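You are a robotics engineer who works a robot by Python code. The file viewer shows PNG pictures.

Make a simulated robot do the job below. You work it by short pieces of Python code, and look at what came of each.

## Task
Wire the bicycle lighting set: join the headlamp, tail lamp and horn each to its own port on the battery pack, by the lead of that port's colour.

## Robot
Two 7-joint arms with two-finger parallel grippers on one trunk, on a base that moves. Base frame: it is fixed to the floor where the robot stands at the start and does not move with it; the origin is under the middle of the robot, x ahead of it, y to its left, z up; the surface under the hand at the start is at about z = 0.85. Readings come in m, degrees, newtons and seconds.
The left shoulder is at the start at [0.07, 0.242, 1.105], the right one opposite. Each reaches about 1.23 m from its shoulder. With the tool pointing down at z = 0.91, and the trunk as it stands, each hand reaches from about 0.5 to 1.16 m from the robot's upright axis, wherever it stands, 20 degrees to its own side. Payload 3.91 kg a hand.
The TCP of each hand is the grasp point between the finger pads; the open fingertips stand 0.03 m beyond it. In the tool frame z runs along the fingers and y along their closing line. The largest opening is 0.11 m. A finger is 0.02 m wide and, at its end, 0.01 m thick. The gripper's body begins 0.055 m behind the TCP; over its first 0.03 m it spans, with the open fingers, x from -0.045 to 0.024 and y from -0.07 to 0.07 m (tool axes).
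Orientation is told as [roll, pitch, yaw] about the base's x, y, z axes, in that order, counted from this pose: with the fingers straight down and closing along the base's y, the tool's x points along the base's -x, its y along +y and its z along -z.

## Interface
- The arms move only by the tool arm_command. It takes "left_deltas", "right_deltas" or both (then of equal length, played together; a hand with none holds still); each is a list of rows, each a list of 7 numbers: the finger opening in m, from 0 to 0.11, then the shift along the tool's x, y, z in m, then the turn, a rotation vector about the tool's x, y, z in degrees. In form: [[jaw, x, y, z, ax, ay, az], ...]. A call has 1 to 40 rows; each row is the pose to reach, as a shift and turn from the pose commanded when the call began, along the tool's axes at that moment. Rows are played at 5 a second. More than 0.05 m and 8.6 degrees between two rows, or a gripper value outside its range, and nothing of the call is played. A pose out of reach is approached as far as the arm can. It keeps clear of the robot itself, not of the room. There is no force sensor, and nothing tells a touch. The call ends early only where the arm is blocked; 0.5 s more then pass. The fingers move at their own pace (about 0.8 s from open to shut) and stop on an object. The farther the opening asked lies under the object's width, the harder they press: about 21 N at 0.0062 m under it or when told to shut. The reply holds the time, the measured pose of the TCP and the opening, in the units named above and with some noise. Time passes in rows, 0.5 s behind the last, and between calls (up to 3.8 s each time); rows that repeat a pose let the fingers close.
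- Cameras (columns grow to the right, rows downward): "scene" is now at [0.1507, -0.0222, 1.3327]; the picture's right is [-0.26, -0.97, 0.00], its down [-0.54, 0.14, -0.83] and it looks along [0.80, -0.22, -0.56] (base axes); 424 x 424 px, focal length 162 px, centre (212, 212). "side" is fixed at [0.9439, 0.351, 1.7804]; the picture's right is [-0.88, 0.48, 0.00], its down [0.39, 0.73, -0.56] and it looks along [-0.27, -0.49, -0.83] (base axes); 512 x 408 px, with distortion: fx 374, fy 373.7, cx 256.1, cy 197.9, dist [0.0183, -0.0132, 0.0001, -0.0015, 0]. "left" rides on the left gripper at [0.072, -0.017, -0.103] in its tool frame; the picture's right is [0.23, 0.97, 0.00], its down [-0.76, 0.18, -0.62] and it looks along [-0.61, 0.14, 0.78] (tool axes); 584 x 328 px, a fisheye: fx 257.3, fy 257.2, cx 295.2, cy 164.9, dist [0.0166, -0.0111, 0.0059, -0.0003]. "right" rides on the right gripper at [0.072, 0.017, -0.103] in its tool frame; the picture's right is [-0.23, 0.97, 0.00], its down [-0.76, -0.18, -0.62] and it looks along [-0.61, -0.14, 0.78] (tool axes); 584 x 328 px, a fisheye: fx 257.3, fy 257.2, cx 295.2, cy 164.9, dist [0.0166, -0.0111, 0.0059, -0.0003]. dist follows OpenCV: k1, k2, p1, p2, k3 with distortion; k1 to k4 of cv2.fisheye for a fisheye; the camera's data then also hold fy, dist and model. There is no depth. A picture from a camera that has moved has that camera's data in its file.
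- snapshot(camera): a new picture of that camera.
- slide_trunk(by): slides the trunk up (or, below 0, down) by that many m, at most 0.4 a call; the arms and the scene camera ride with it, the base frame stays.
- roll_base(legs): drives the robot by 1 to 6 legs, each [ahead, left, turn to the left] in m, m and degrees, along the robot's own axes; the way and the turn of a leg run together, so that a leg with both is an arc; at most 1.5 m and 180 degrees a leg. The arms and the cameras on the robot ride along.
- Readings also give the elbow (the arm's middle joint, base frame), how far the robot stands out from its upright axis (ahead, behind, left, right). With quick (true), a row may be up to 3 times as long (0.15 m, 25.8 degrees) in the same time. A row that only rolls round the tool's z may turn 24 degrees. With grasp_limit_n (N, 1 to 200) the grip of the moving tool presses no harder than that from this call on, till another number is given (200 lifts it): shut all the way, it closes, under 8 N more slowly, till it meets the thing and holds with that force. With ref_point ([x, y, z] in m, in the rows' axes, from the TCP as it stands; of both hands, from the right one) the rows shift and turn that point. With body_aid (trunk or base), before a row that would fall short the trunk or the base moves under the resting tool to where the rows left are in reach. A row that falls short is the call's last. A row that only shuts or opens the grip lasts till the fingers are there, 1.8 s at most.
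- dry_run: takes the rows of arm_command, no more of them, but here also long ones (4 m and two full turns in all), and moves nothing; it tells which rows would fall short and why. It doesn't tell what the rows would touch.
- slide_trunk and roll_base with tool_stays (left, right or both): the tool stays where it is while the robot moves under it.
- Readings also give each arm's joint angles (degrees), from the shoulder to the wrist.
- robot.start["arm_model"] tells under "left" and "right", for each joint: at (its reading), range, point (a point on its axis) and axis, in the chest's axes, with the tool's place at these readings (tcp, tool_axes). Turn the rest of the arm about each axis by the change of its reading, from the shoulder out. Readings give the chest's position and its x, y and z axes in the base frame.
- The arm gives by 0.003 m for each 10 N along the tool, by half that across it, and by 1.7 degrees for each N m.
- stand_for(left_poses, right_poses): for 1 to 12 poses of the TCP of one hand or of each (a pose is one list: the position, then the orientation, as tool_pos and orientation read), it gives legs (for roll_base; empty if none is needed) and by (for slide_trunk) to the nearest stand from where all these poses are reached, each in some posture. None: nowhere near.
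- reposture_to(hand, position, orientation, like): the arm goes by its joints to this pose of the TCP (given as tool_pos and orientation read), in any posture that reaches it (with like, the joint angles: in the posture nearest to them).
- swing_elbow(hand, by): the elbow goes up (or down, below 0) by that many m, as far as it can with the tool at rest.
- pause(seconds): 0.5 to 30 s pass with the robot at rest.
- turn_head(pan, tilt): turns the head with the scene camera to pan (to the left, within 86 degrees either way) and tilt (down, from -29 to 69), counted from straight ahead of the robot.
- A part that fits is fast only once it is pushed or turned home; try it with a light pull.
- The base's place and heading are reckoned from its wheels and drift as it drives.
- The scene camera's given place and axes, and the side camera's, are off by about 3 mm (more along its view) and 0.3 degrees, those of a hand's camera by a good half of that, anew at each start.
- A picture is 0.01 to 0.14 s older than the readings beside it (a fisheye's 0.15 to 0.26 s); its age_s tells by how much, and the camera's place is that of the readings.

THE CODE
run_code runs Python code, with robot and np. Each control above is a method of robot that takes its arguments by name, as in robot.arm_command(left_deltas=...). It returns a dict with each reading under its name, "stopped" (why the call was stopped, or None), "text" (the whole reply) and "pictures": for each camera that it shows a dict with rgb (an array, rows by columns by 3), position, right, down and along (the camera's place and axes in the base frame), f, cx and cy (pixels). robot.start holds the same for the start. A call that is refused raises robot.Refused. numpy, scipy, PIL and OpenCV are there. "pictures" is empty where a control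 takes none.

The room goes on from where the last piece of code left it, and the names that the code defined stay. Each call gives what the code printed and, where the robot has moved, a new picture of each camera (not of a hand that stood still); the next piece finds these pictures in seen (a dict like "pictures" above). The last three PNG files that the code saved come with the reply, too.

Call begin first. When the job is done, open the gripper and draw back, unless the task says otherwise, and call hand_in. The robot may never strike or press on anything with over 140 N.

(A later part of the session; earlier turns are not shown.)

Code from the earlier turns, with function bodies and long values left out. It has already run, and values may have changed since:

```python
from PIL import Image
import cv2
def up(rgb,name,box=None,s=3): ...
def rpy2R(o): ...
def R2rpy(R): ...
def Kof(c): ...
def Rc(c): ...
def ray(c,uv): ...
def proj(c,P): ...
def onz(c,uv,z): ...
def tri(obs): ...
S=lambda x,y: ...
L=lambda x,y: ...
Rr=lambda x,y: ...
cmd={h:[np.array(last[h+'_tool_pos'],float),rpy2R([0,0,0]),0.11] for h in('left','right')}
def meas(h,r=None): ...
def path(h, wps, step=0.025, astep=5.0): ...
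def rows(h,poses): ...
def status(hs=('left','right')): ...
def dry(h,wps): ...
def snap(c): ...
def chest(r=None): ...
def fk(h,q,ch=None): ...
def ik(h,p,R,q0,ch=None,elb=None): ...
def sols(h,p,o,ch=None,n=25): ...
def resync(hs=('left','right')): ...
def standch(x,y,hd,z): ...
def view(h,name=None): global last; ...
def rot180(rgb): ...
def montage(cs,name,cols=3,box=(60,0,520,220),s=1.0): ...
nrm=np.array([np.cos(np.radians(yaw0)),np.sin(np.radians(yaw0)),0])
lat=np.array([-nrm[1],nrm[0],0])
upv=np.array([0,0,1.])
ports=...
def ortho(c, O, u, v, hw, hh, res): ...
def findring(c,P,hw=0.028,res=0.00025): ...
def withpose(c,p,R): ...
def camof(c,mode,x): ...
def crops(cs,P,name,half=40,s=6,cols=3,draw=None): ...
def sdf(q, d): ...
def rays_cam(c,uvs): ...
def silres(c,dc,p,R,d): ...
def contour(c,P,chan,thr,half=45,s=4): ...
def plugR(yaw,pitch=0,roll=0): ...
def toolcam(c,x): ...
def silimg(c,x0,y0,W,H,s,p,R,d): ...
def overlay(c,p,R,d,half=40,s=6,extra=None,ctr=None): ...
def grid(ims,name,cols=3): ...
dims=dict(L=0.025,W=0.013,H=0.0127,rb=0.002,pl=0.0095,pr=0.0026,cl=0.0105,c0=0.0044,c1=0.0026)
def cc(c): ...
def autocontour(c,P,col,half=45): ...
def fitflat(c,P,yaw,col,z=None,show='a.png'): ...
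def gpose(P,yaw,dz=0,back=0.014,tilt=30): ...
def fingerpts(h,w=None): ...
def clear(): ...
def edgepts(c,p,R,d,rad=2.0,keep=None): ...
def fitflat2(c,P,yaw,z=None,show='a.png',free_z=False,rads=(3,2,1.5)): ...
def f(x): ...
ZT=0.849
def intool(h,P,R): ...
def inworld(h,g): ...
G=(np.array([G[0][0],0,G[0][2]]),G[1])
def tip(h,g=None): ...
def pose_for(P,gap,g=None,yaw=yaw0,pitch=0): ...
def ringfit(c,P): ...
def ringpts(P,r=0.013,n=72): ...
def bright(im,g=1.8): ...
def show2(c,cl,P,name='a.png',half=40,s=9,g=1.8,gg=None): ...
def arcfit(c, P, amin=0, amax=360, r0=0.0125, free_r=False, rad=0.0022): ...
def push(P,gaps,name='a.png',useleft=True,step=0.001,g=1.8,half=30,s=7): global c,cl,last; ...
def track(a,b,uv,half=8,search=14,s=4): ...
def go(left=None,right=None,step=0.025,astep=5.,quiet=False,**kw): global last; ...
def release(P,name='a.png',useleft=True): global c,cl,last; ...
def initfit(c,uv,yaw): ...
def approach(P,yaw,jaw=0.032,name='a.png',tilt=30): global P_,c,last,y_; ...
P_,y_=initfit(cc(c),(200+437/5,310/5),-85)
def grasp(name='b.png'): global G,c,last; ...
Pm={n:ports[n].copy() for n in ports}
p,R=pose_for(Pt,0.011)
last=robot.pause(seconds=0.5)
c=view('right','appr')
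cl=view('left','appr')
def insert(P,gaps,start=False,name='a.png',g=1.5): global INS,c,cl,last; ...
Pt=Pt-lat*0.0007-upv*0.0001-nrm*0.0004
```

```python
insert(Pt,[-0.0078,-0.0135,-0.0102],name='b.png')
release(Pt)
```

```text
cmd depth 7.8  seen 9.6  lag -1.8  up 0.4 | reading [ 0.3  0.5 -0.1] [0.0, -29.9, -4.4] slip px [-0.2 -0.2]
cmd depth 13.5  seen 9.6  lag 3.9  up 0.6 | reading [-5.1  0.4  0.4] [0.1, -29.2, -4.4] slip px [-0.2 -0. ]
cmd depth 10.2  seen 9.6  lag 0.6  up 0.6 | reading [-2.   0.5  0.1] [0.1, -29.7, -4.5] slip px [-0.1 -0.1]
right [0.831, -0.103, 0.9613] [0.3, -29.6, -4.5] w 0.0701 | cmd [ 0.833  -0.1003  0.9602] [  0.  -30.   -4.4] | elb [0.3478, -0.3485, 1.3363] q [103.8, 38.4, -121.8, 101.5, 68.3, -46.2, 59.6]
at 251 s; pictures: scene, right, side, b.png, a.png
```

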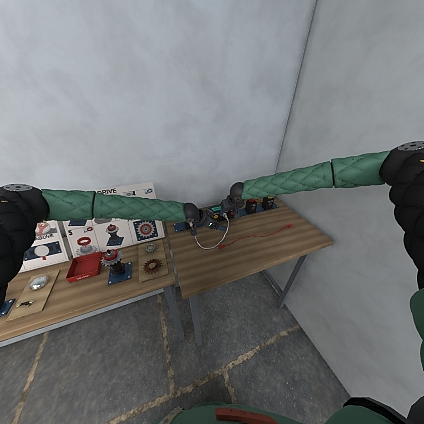

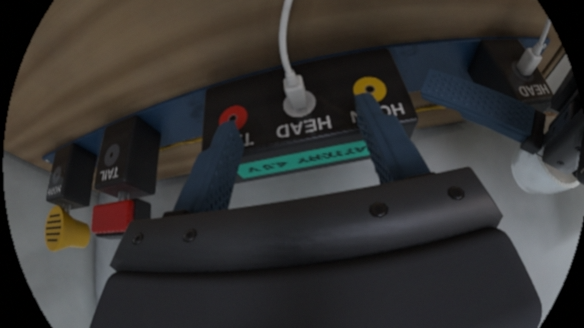

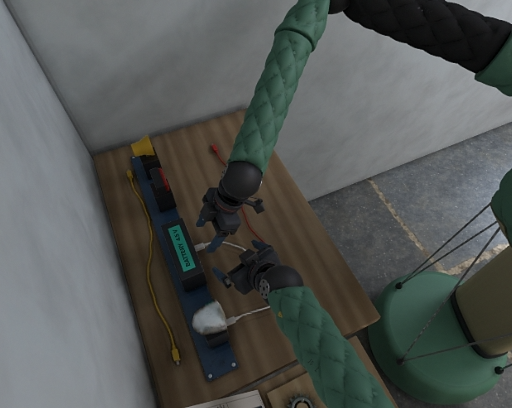

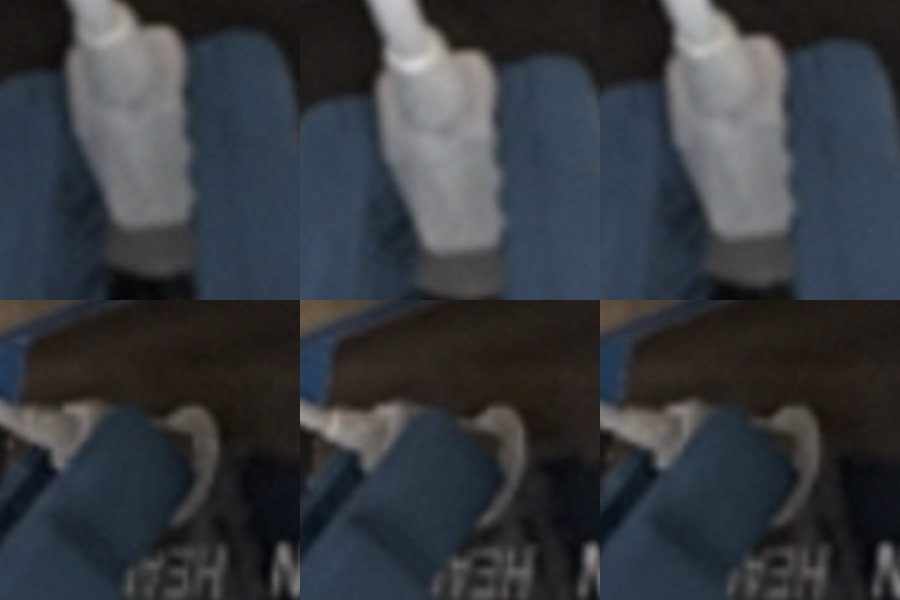

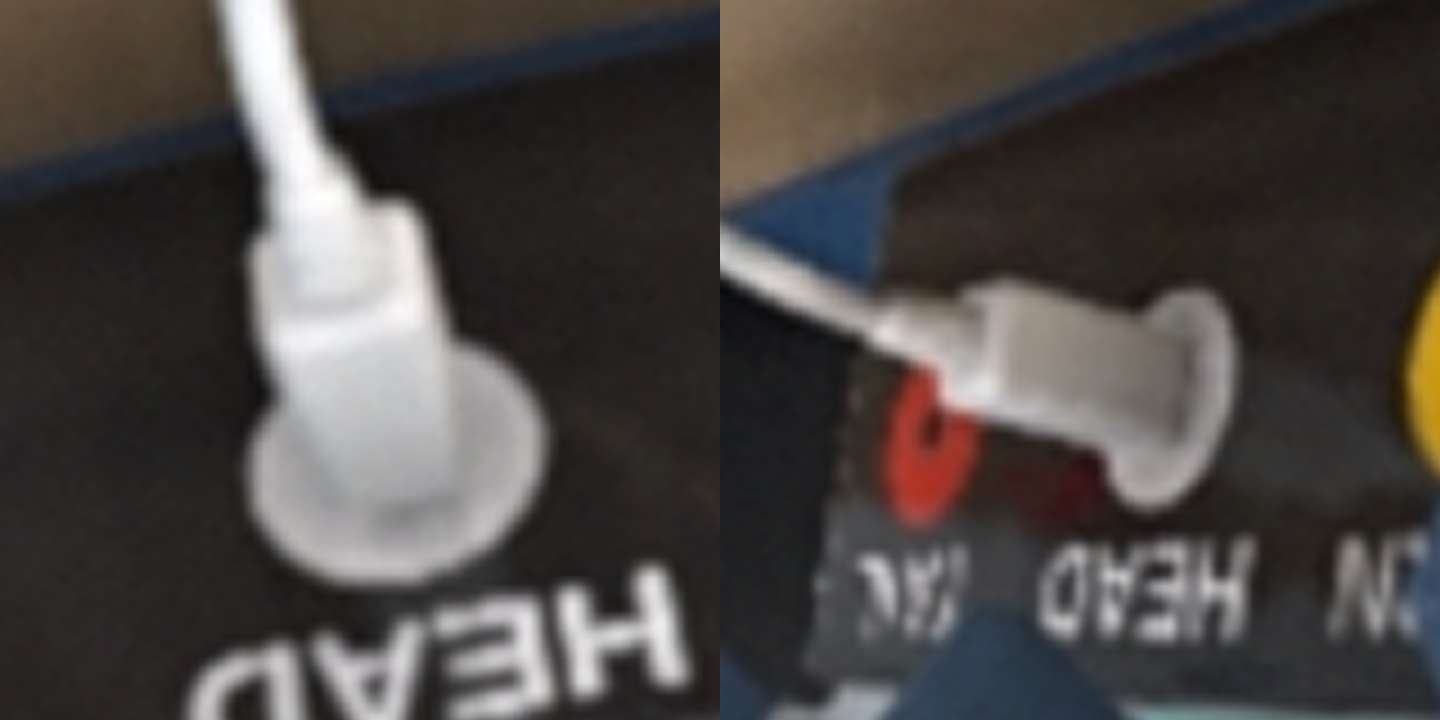

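```python
Pbw=Pt.copy()
go(left=[((0.785,0.01,1.0),None),((0.78,0.12,1.08),[0,-45,-82]),((0.79,0.22,1.10),None)],step=0.02); clear()
w=[((0.78,-0.10,0.97),None),((0.72,-0.04,0.96),[0,-25,50]),((0.70,0.0,0.94),[0,-15,88])]
go(right=w); clear(); last=robot.pause(seconds=0.5)
c=view('right','rL'); up(c['rgb'],'a.png',(180,0,420,180),5)
```

```text
left [0.7899, 0.2185, 1.0991] [0.1, -45.4, -82.2] w 0.1103 | cmd [0.79 0.22 1.1 ] [ -0. -45. -82.] | elb [0.6623, 0.8331, 1.3522] q [109.8, 54.5, -115.2, 120.3, 94.3, -31.1, 0.9]
left forearm to stand 0.194; right elbow to wall 0.145
right [0.6991, -0.0017, 0.9432] [0.5, -15.2, 87.6] w 0.0701 | cmd [0.7  0.   0.94] [  0. -15.  88.] | elb [0.3433, -0.3532, 1.3272] q [102.5, 39.6, -119.4, 108.5, 104.8, -56.0, -47.4]
left forearm to stand 0.194; right elbow to wall 0.143
at 262 s; pictures: scene, right, left, side, a.png
```

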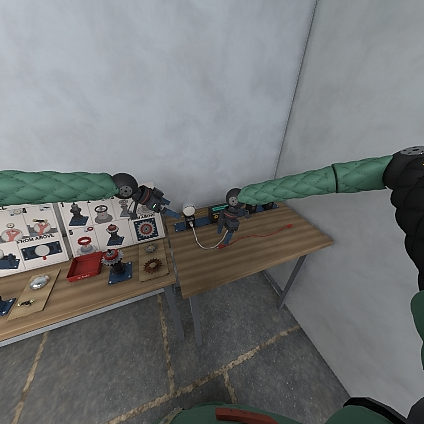

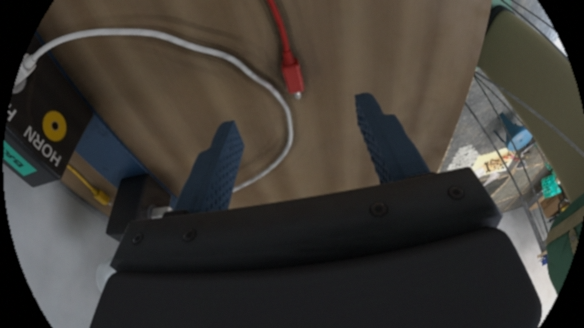

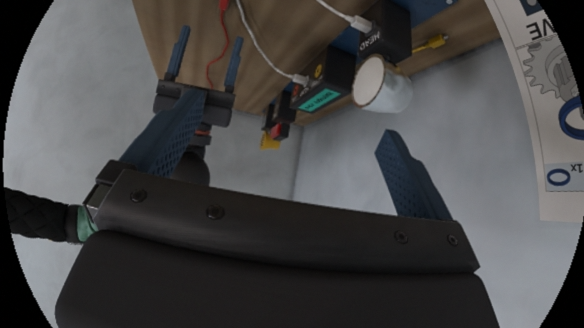

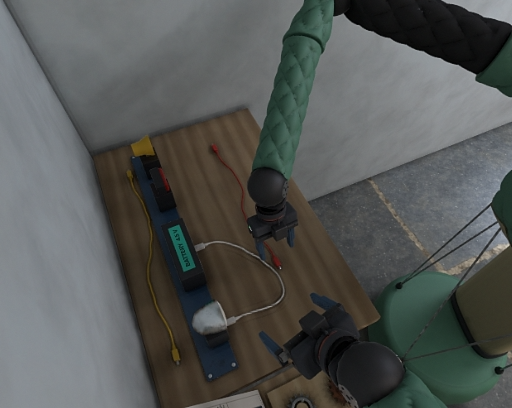

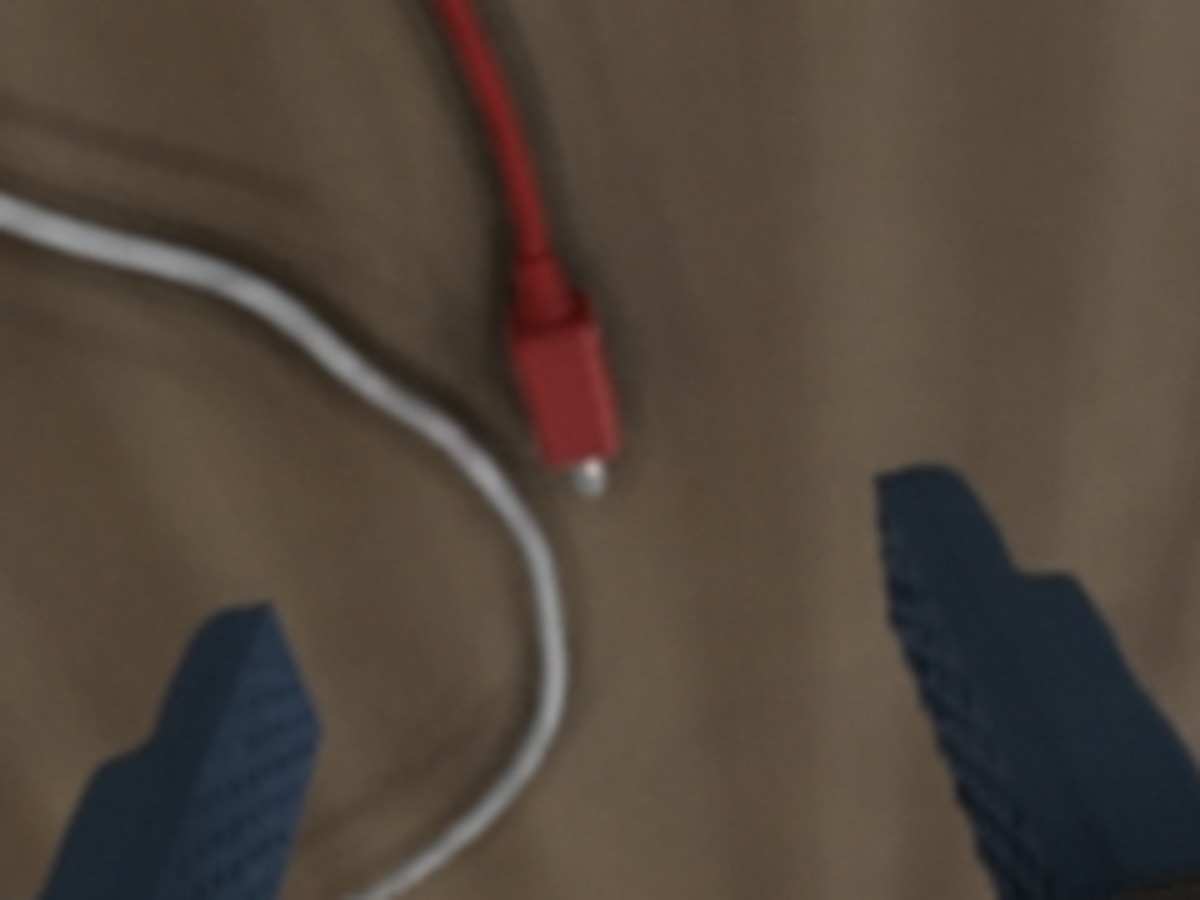

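```python
P_,y_=initfit(cc(c),(180+565/5,380/5),93)
a=plugR(y_)[:,0]; b=plugR(y_)[:,1]
im=ortho(cc(c),np.array([P_[0],P_[1],ZT+0.003]),-b,a,0.05,0.05,0.000125).copy()
def px(s,l): return (int(400-l/0.000125),int(400-s/0.000125))
for sg in(-1,1):
    cv2.rectangle(im,px(-0.0077-0.003,sg*0.011),px(-0.0077+0.008,sg*0.022),(0,255,255),1)
    cv2.rectangle(im,px(-0.0077,sg*0.011),px(0.0097,sg*0.022),(255,255,0),1)
Image.fromarray(im).save('a.png')
```

```text
fit [0.7009 0.0122 0.8557] 86.0 n 103 rms mm 0.34
at 262 s; pictures: a.png
```

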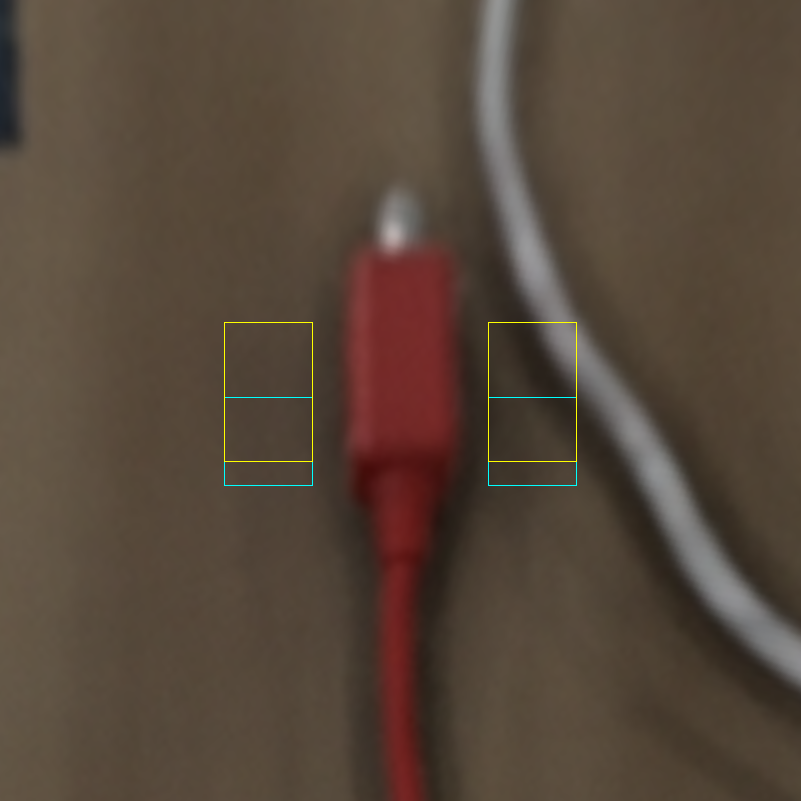

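```python
approach(P_,y_,jaw=0.022)
```

```text
fit [0.6988 0.0103 0.8557] 85.7 n 81 rms mm 0.28
right [0.6963, -0.0061, 0.8822] [0.6, -30.1, 85.6] w 0.0219 | cmd [ 0.6978 -0.0036  0.881 ] [  0.  -30.   85.7] | elb [0.3164, -0.3761, 1.2517] q [91.7, 43.8, -114.6, 104.7, 112.9, -48.1, -59.4]
fit [0.6994 0.011  0.8557] 86.2 n 74 rms mm 0.16
fit [0.7    0.0142 0.854 ] 86.9 n 78 rms mm 0.18
in tool [-0.0001 -0.0005  0.0292] yaw diff 0.5
at 266 s; pictures: scene, right, side, a.png
```

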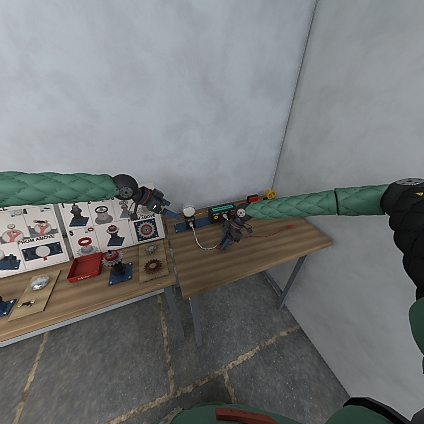

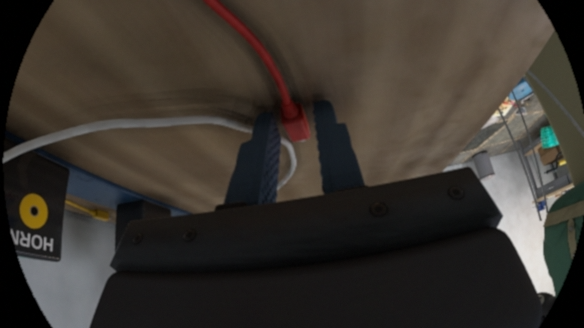

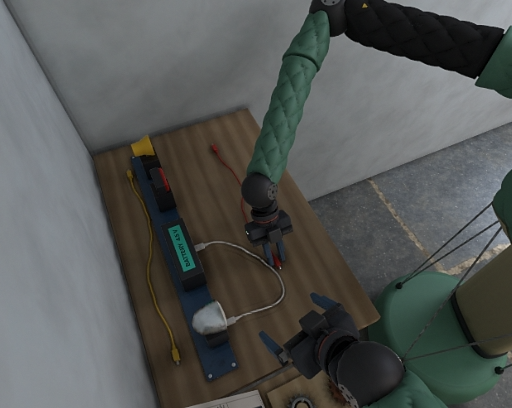

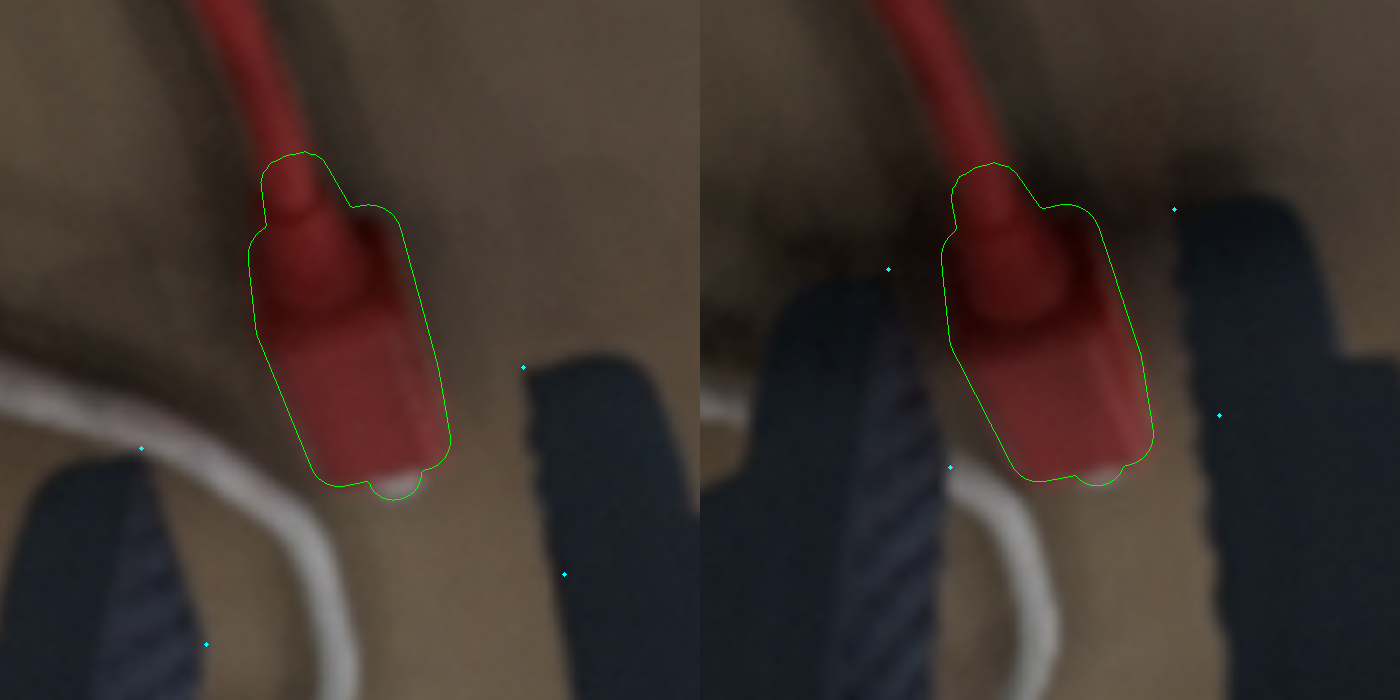

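```python
grasp()
off=Pbw-Pm['bw']; print(off)
Pt=Pm['br']+off
p,R=pose_for(Pt,0.03)
go(right=[((0.715,-0.09,0.93),[0,-30,45]),((0.76,-0.15,0.926),[0,-30,5]),(p-nrm*0.02,R),(p,R)],step=0.012,astep=4)
go(left=[((0.78,0.10,1.08),[0,-48,-82]),((0.79,-0.04,1.0),[0,-48,-80]),((0.793,-0.055,0.955),[0,-48,-80])],step=0.02); clear()
last=robot.pause(seconds=0.5)
c=view('right','appr'); cl=view('left','appr'); show2(c,cl,Pt,g=1.6)
arcfit(cc(c),Pt,115,245,r0=0.0126)
```

```text
right [0.6956, -0.0047, 0.9253] [0.3, -30.0, 85.9] w 0.0122 | cmd [ 0.6978 -0.0036  0.924 ] [  0.  -30.   85.7] | elb [0.3087, -0.3778, 1.2749] q [95.3, 44.6, -114.2, 106.7, 114.3, -49.9, -58.0]
[-0.0006  0.0011  0.0004]
right [0.8075, -0.1551, 0.9248] [0.4, -29.7, -4.5] w 0.0122 | cmd [ 0.8081 -0.1535  0.9243] [  0.  -30.   -4.4] | elb [0.3123, -0.3766, 1.3045] q [99.4, 43.9, -120.4, 101.3, 65.2, -44.4, 55.6]
left [0.7919, -0.0561, 0.954] [0.1, -48.3, -80.4] w 0.1103 | cmd [ 0.793 -0.055  0.955] [ -0. -48. -80.] | elb [0.75, 0.5596, 1.265] q [93.0, 24.4, -111.7, 98.7, 63.4, -23.9, 32.8]
left forearm to stand 0.152; right elbow to wall 0.116
arc d lat,z,r mm [ 0.42  0.87 12.6 ] n 33 med 0.1
at 281 s; pictures: scene, right, left, side, b.png, a.png
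```

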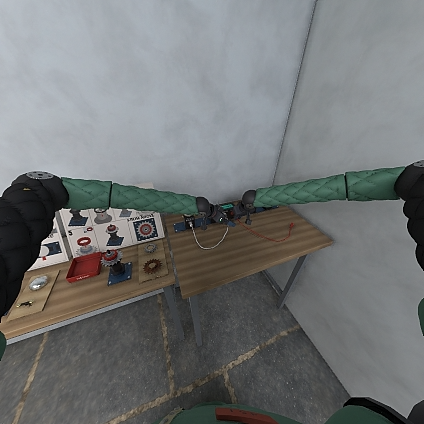

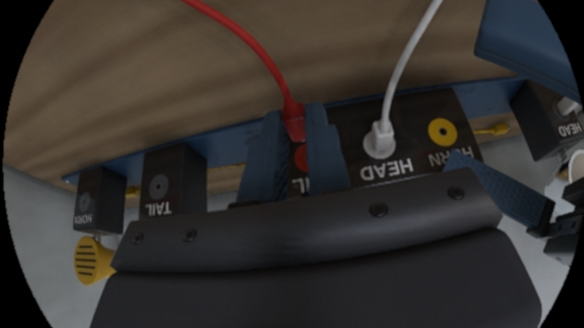

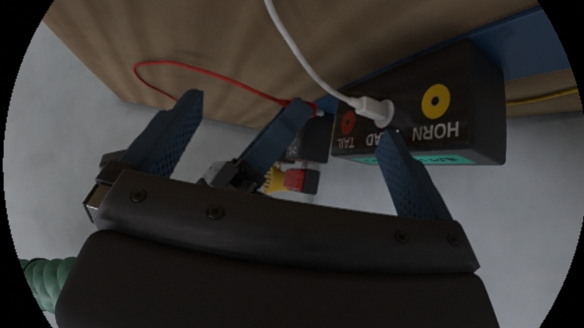

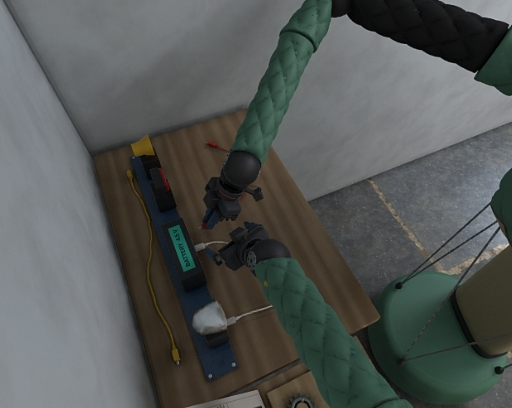

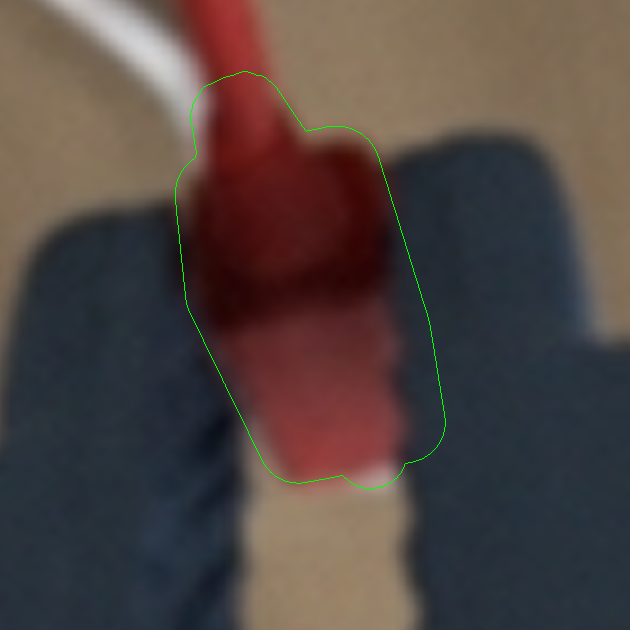

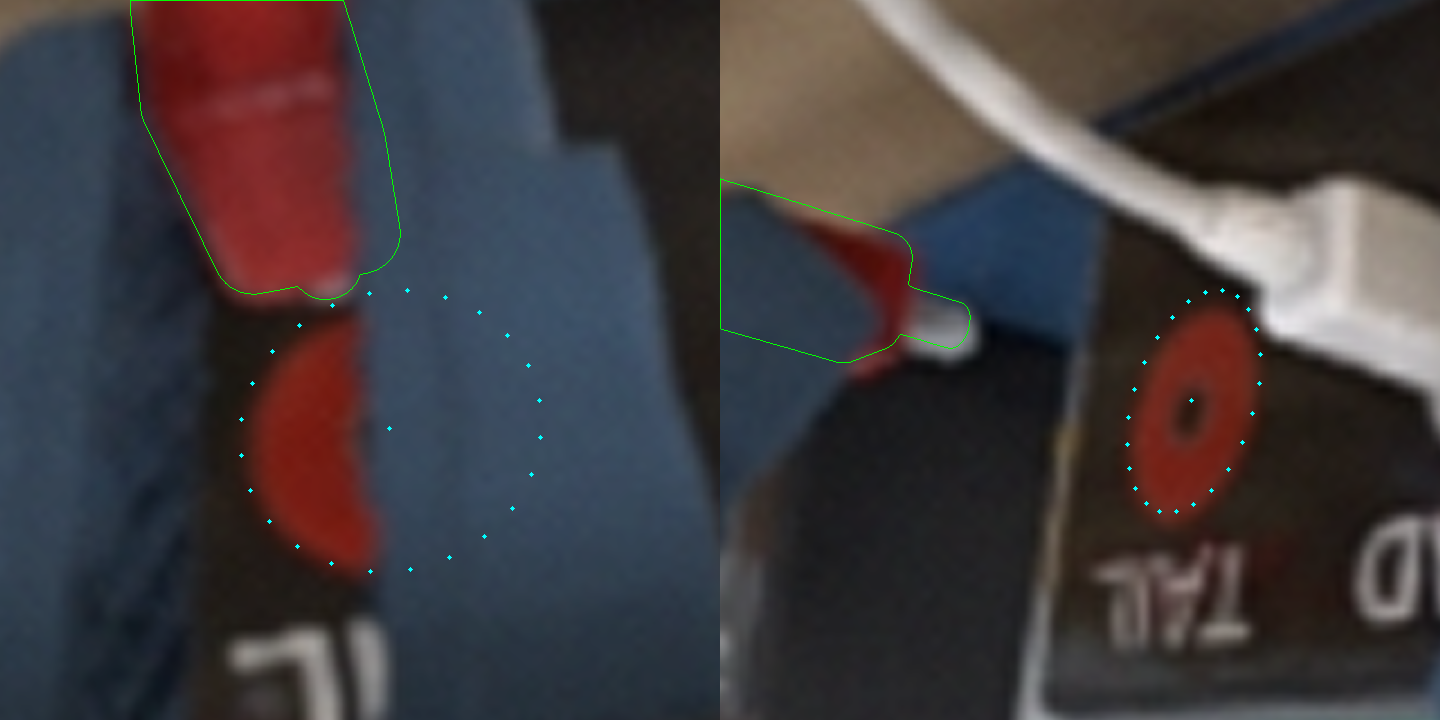

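```python
Pt=Pt+lat*0.0003+upv*0.0003-nrm*0.001
p,R=pose_for(Pt,0.011)
go(right=[(p,R)],step=0.004); last=robot.pause(seconds=0.5)
c=view('right','appr'); cl=view('left','appr'); show2(c,cl,Pt,half=30,s=12,g=1.7)
arcfit(cc(c),Pt,105,180,r0=0.0126)
arcfit(cc(c),Pt+lat*0.11,r0=0.0127,free_r=True)
```

```text
right [0.8236, -0.1549, 0.9243] [0.4, -29.8, -4.5] w 0.0121 | cmd [ 0.8261 -0.1546  0.9246] [  0.  -30.   -4.4] | elb [0.3216, -0.3715, 1.3014] q [99.2, 42.6, -119.6, 99.1, 66.8, -44.5, 54.2]
arc d lat,z,r mm [-0.26  1.28 12.6 ] n 19 med 0.05
arc d lat,z,r mm [-1.87  0.45 12.59] n 90 med 0.1
at 283 s; pictures: scene, right, side, a.png
```

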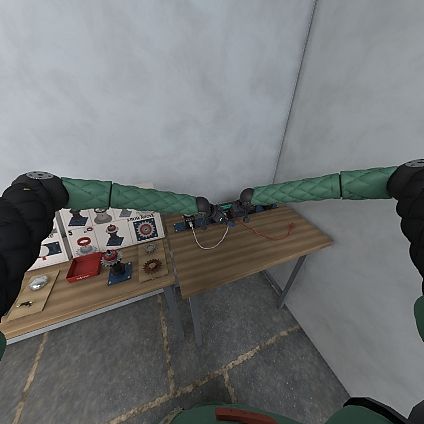

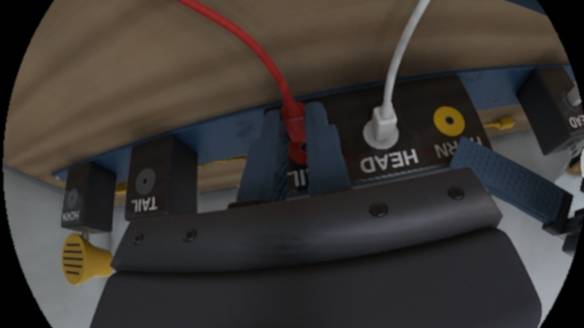

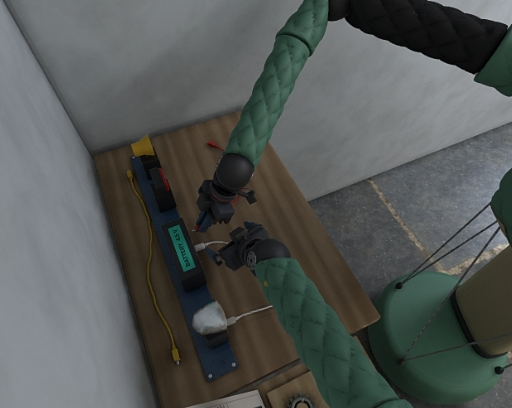

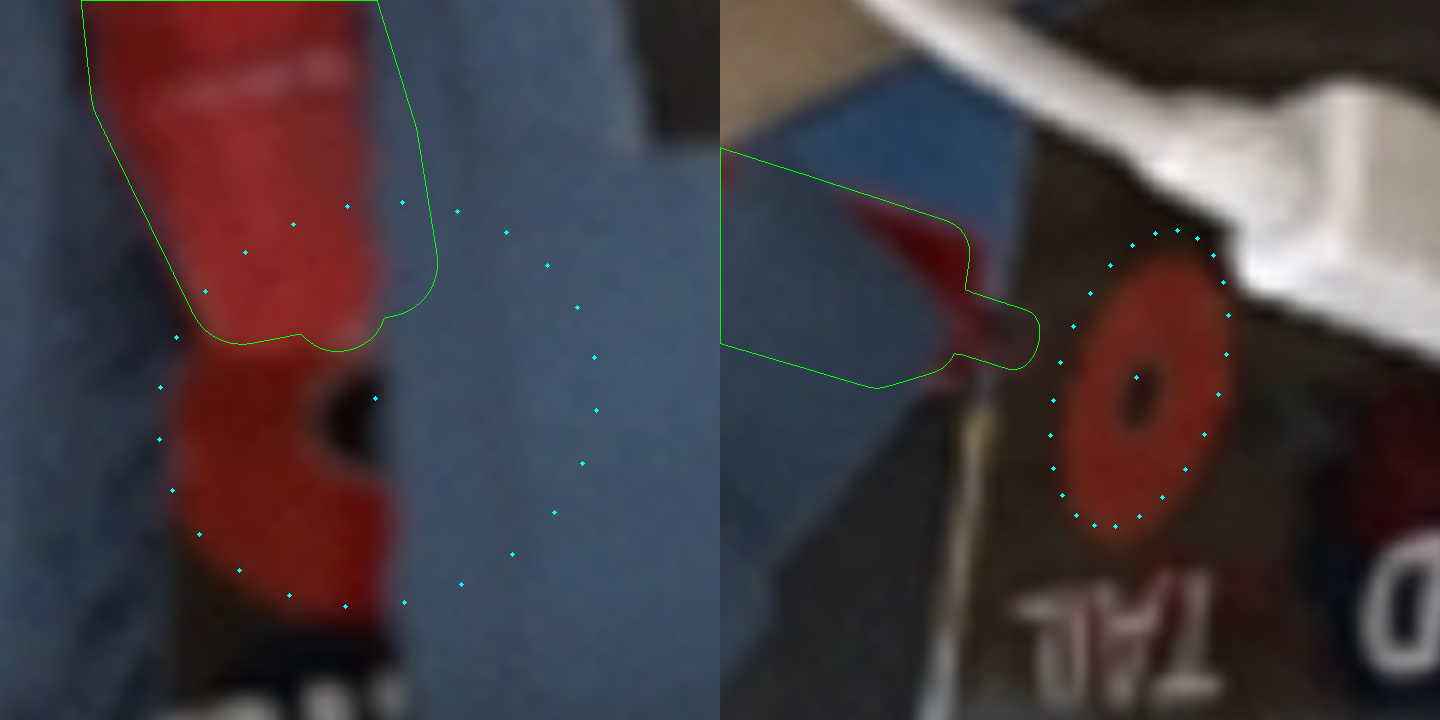

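```python
Pt=Pt-lat*0.0003+upv*0.0005-nrm*0.0003
insert(Pt,[0.003,-0.002,-0.005,-0.008,-0.011,-0.013,-0.015],start=True)
```

```text
cmd depth -3.0  seen -3.0  lag 0.0  up 0.0 | reading [0. 0. 0.] [0.5, -29.8, -4.5] slip px [-0.  0.]
cmd depth 2.0  seen 1.0  lag 1.0  up 0.7 | reading [0.3 0.4 0.9] [0.4, -29.7, -4.5] slip px [-0.5  0.1]
cmd depth 5.0  seen 3.3  lag 1.7  up 0.6 | reading [-0.4 -0.3  1.5] [0.3, -29.6, -4.5] slip px [-0.7  0.2]
cmd depth 8.0  seen 5.1  lag 2.9  up 0.6 | reading [-2.   0.3  1.3] [0.4, -29.3, -4.5] slip px [-0.7  0.1]
cmd depth 11.0  seen 7.9  lag 3.1  up 1.1 | reading [-2.  -0.3  1.3] [0.2, -29.4, -4.6] slip px [-0.7  0.1]
cmd depth 13.0  seen 9.0  lag 4.0  up 1.5 | reading [-2.8  0.1  0.4] [0.3, -29.4, -4.7] slip px [-0.6  0.1]
cmd depth 15.0  seen 9.3  lag 5.7  up 1.3 | reading [-4.6  0.1  0.6] [0.2, -29.1, -4.5] slip px [-0.5  0.2]
at 293 s; pictures: scene, right, side, a.png
```

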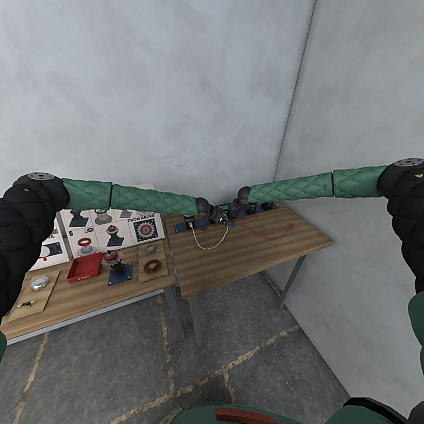

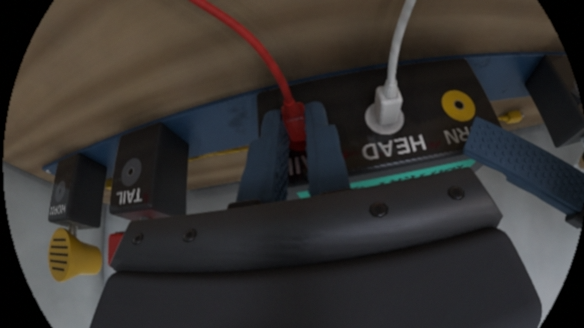

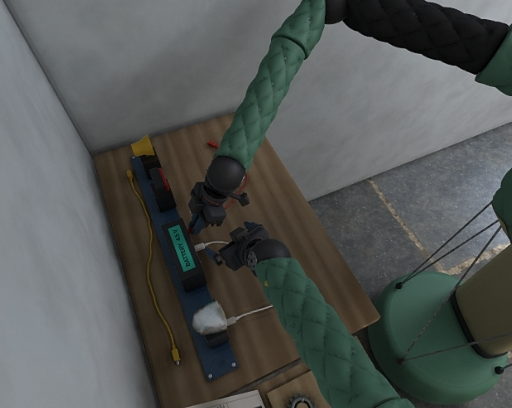

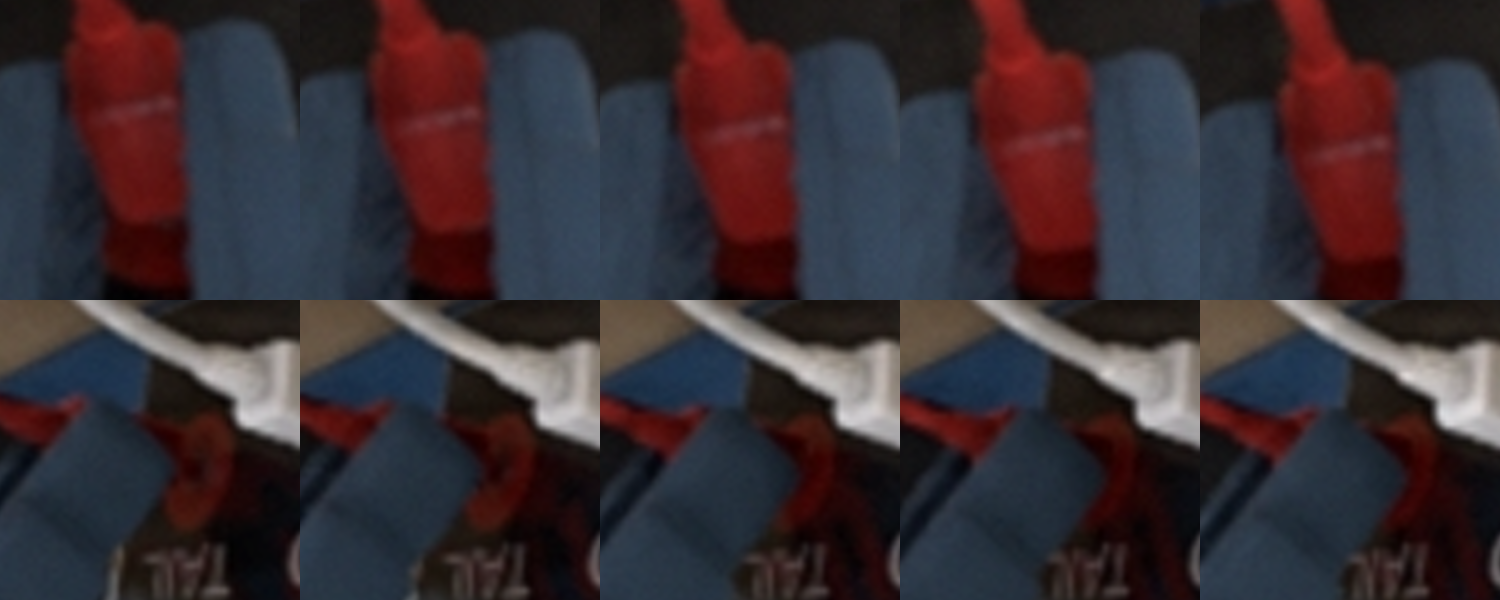

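```python
insert(Pt,[-0.0162,-0.008,-0.014,-0.0105],name='b.png')
release(Pt); Pbr=Pt.copy()
```

```text
cmd depth 16.2  seen 9.3  lag 6.9  up 1.3 | reading [-5.7  0.1  0.5] [0.0, -29.0, -4.3] slip px [-0.4  0.1]
cmd depth 8.0  seen 9.0  lag -1.0  up 1.0 | reading [ 2.1  0.2 -0.1] [0.0, -29.9, -4.5] slip px [-0.6 -0. ]
cmd depth 14.0  seen 9.0  lag 5.0  up 1.5 | reading [-3.5  0.2  0.4] [0.0, -29.1, -4.5] slip px [-0.4  0.1]
cmd depth 10.5  seen 8.9  lag 1.6  up 1.3 | reading [-0.2  0.2  0.1] [0.1, -29.6, -4.4] slip px [-0.5  0.1]
right [0.8248, -0.1567, 0.9616] [0.3, -29.6, -4.5] w 0.0699 | cmd [ 0.8272 -0.155   0.9611] [  0.  -30.   -4.4] | elb [0.3126, -0.374, 1.3205] q [101.4, 43.2, -118.7, 100.0, 69.5, -46.7, 52.5]
at 305 s; pictures: scene, right, side, b.png, a.png
```

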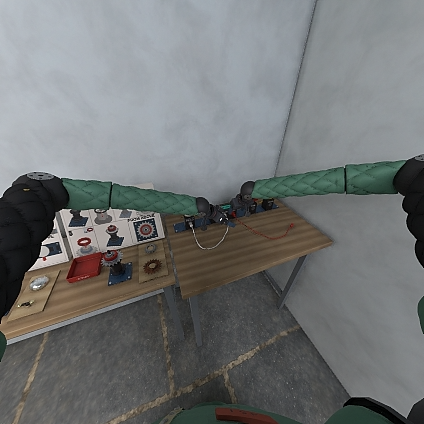

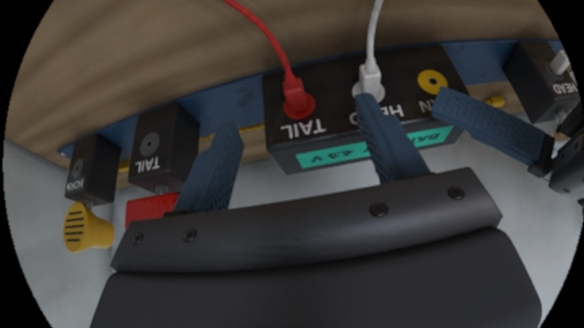

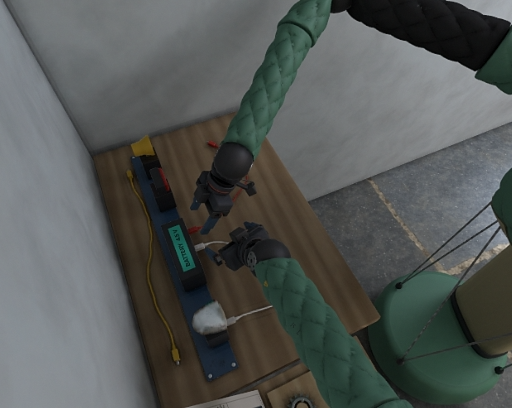

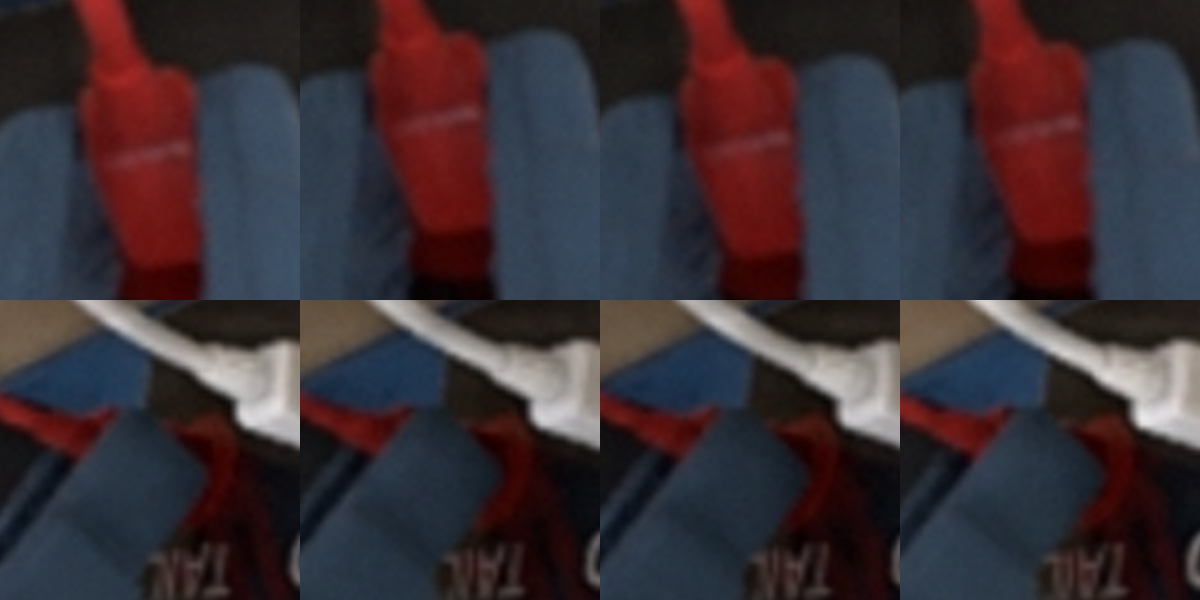

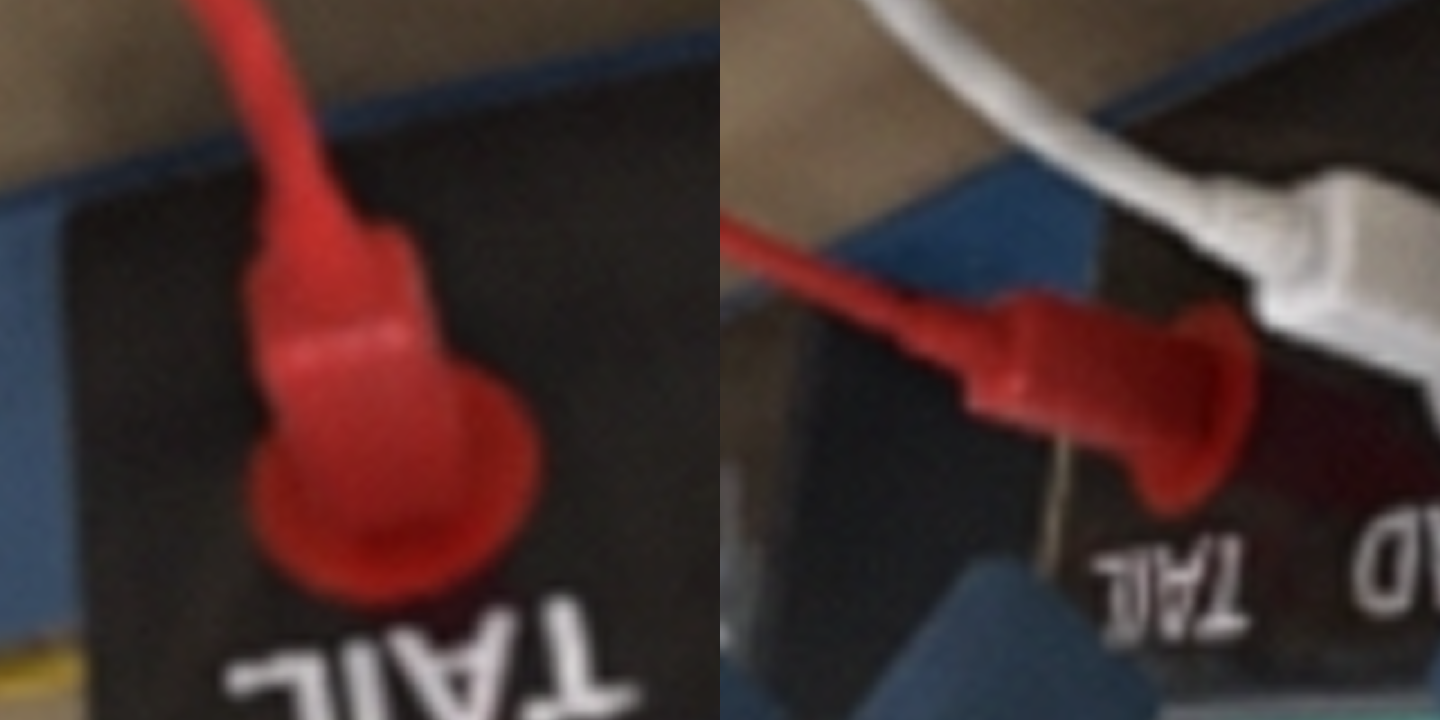

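```python
sd=seen['side']; Pa=onz(sd,(212,145),0.858); print(Pa)
go(left=[((0.785,-0.045,1.0),None),((0.78,0.0,1.06),None)],step=0.02)
w=[((0.79,-0.17,0.975),None),((0.72,-0.36,0.97),[0,-25,-35]),((Pa[0]+0.003,Pa[1]+0.005,0.93),[0,-20,-50])]
dry('right',w); go(right=w); clear(); last=robot.pause(seconds=0.5)
c=view('right','rR'); up(c['rgb'],'a.png',(200,0,400,180),5)
```

```text
[ 0.6743 -0.4506  0.858 ]
left [0.7779, -0.0017, 1.0588] [0.2, -48.3, -80.5] w 0.1103 | cmd [0.78 0.   1.06] [ -0. -48. -80.] | elb [0.735, 0.6216, 1.3413] q [102.1, 31.0, -111.5, 107.8, 71.8, -26.8, 30.0]
every row is in reach
right [0.6764, -0.4482, 0.9303] [0.2, -19.7, -49.7] w 0.0699 | cmd [ 0.6773 -0.4456  0.93  ] [ -0. -20. -50.] | elb [0.1594, -0.4326, 1.3024] q [105.2, 60.6, -125.0, 93.6, 76.2, -58.8, 68.8]
left forearm to stand 0.217; right elbow to wall 0.050
at 311 s; pictures: scene, right, left, side, a.png
```

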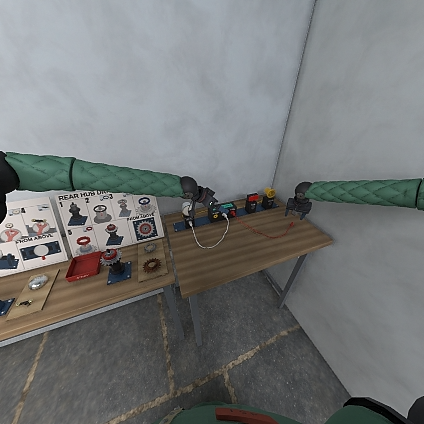

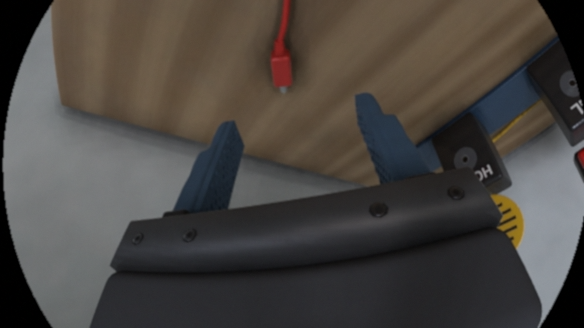

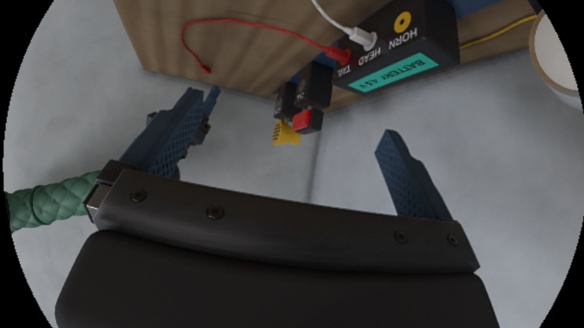

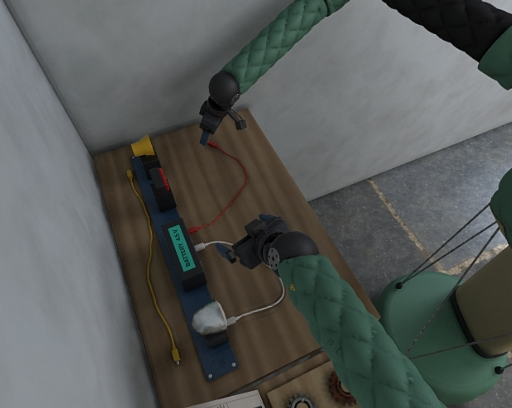

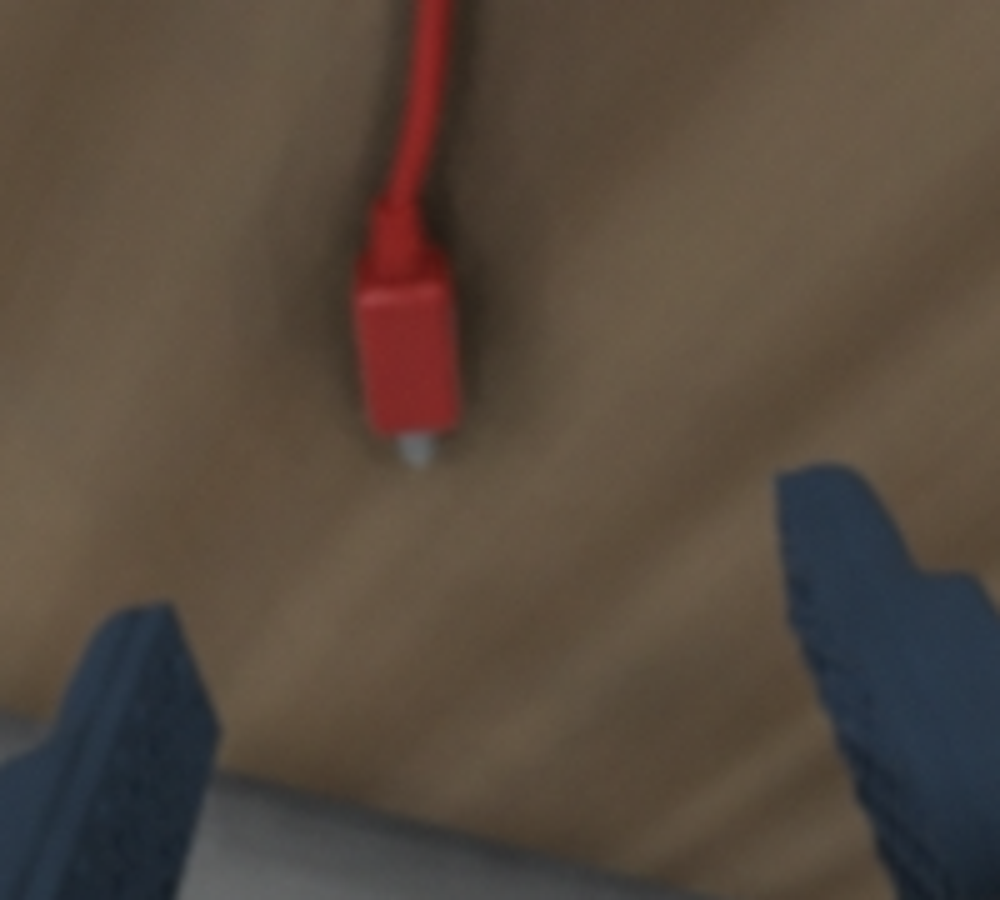

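```python
P_,y_=initfit(cc(c),(200+407/5,340/5),-60)
approach(P_,y_,jaw=0.028); clear()
```

```text
fit [ 0.6754 -0.4519  0.8557] -60.3 n 115 rms mm 0.25
fit [ 0.6763 -0.453   0.8557] -59.8 n 96 rms mm 0.2
right [0.6674, -0.4433, 0.8806] [-0.2, -29.3, -59.7] w 0.0282 | cmd [ 0.6692 -0.4409  0.881 ] [ -0.  -30.  -59.8] | elb [0.1646, -0.4339, 1.2721] q [98.3, 60.6, -122.4, 96.7, 57.7, -60.5, 90.5]
fit [ 0.676  -0.4536  0.8557] -59.1 n 91 rms mm 0.25
fit [ 0.6756 -0.4526  0.8563] -59.4 n 89 rms mm 0.23
in tool [ 0.0001 -0.0005  0.0291] yaw diff 0.7
left forearm to stand 0.217; right elbow to wall 0.049
at 314 s; pictures: scene, right, side, a.png
```

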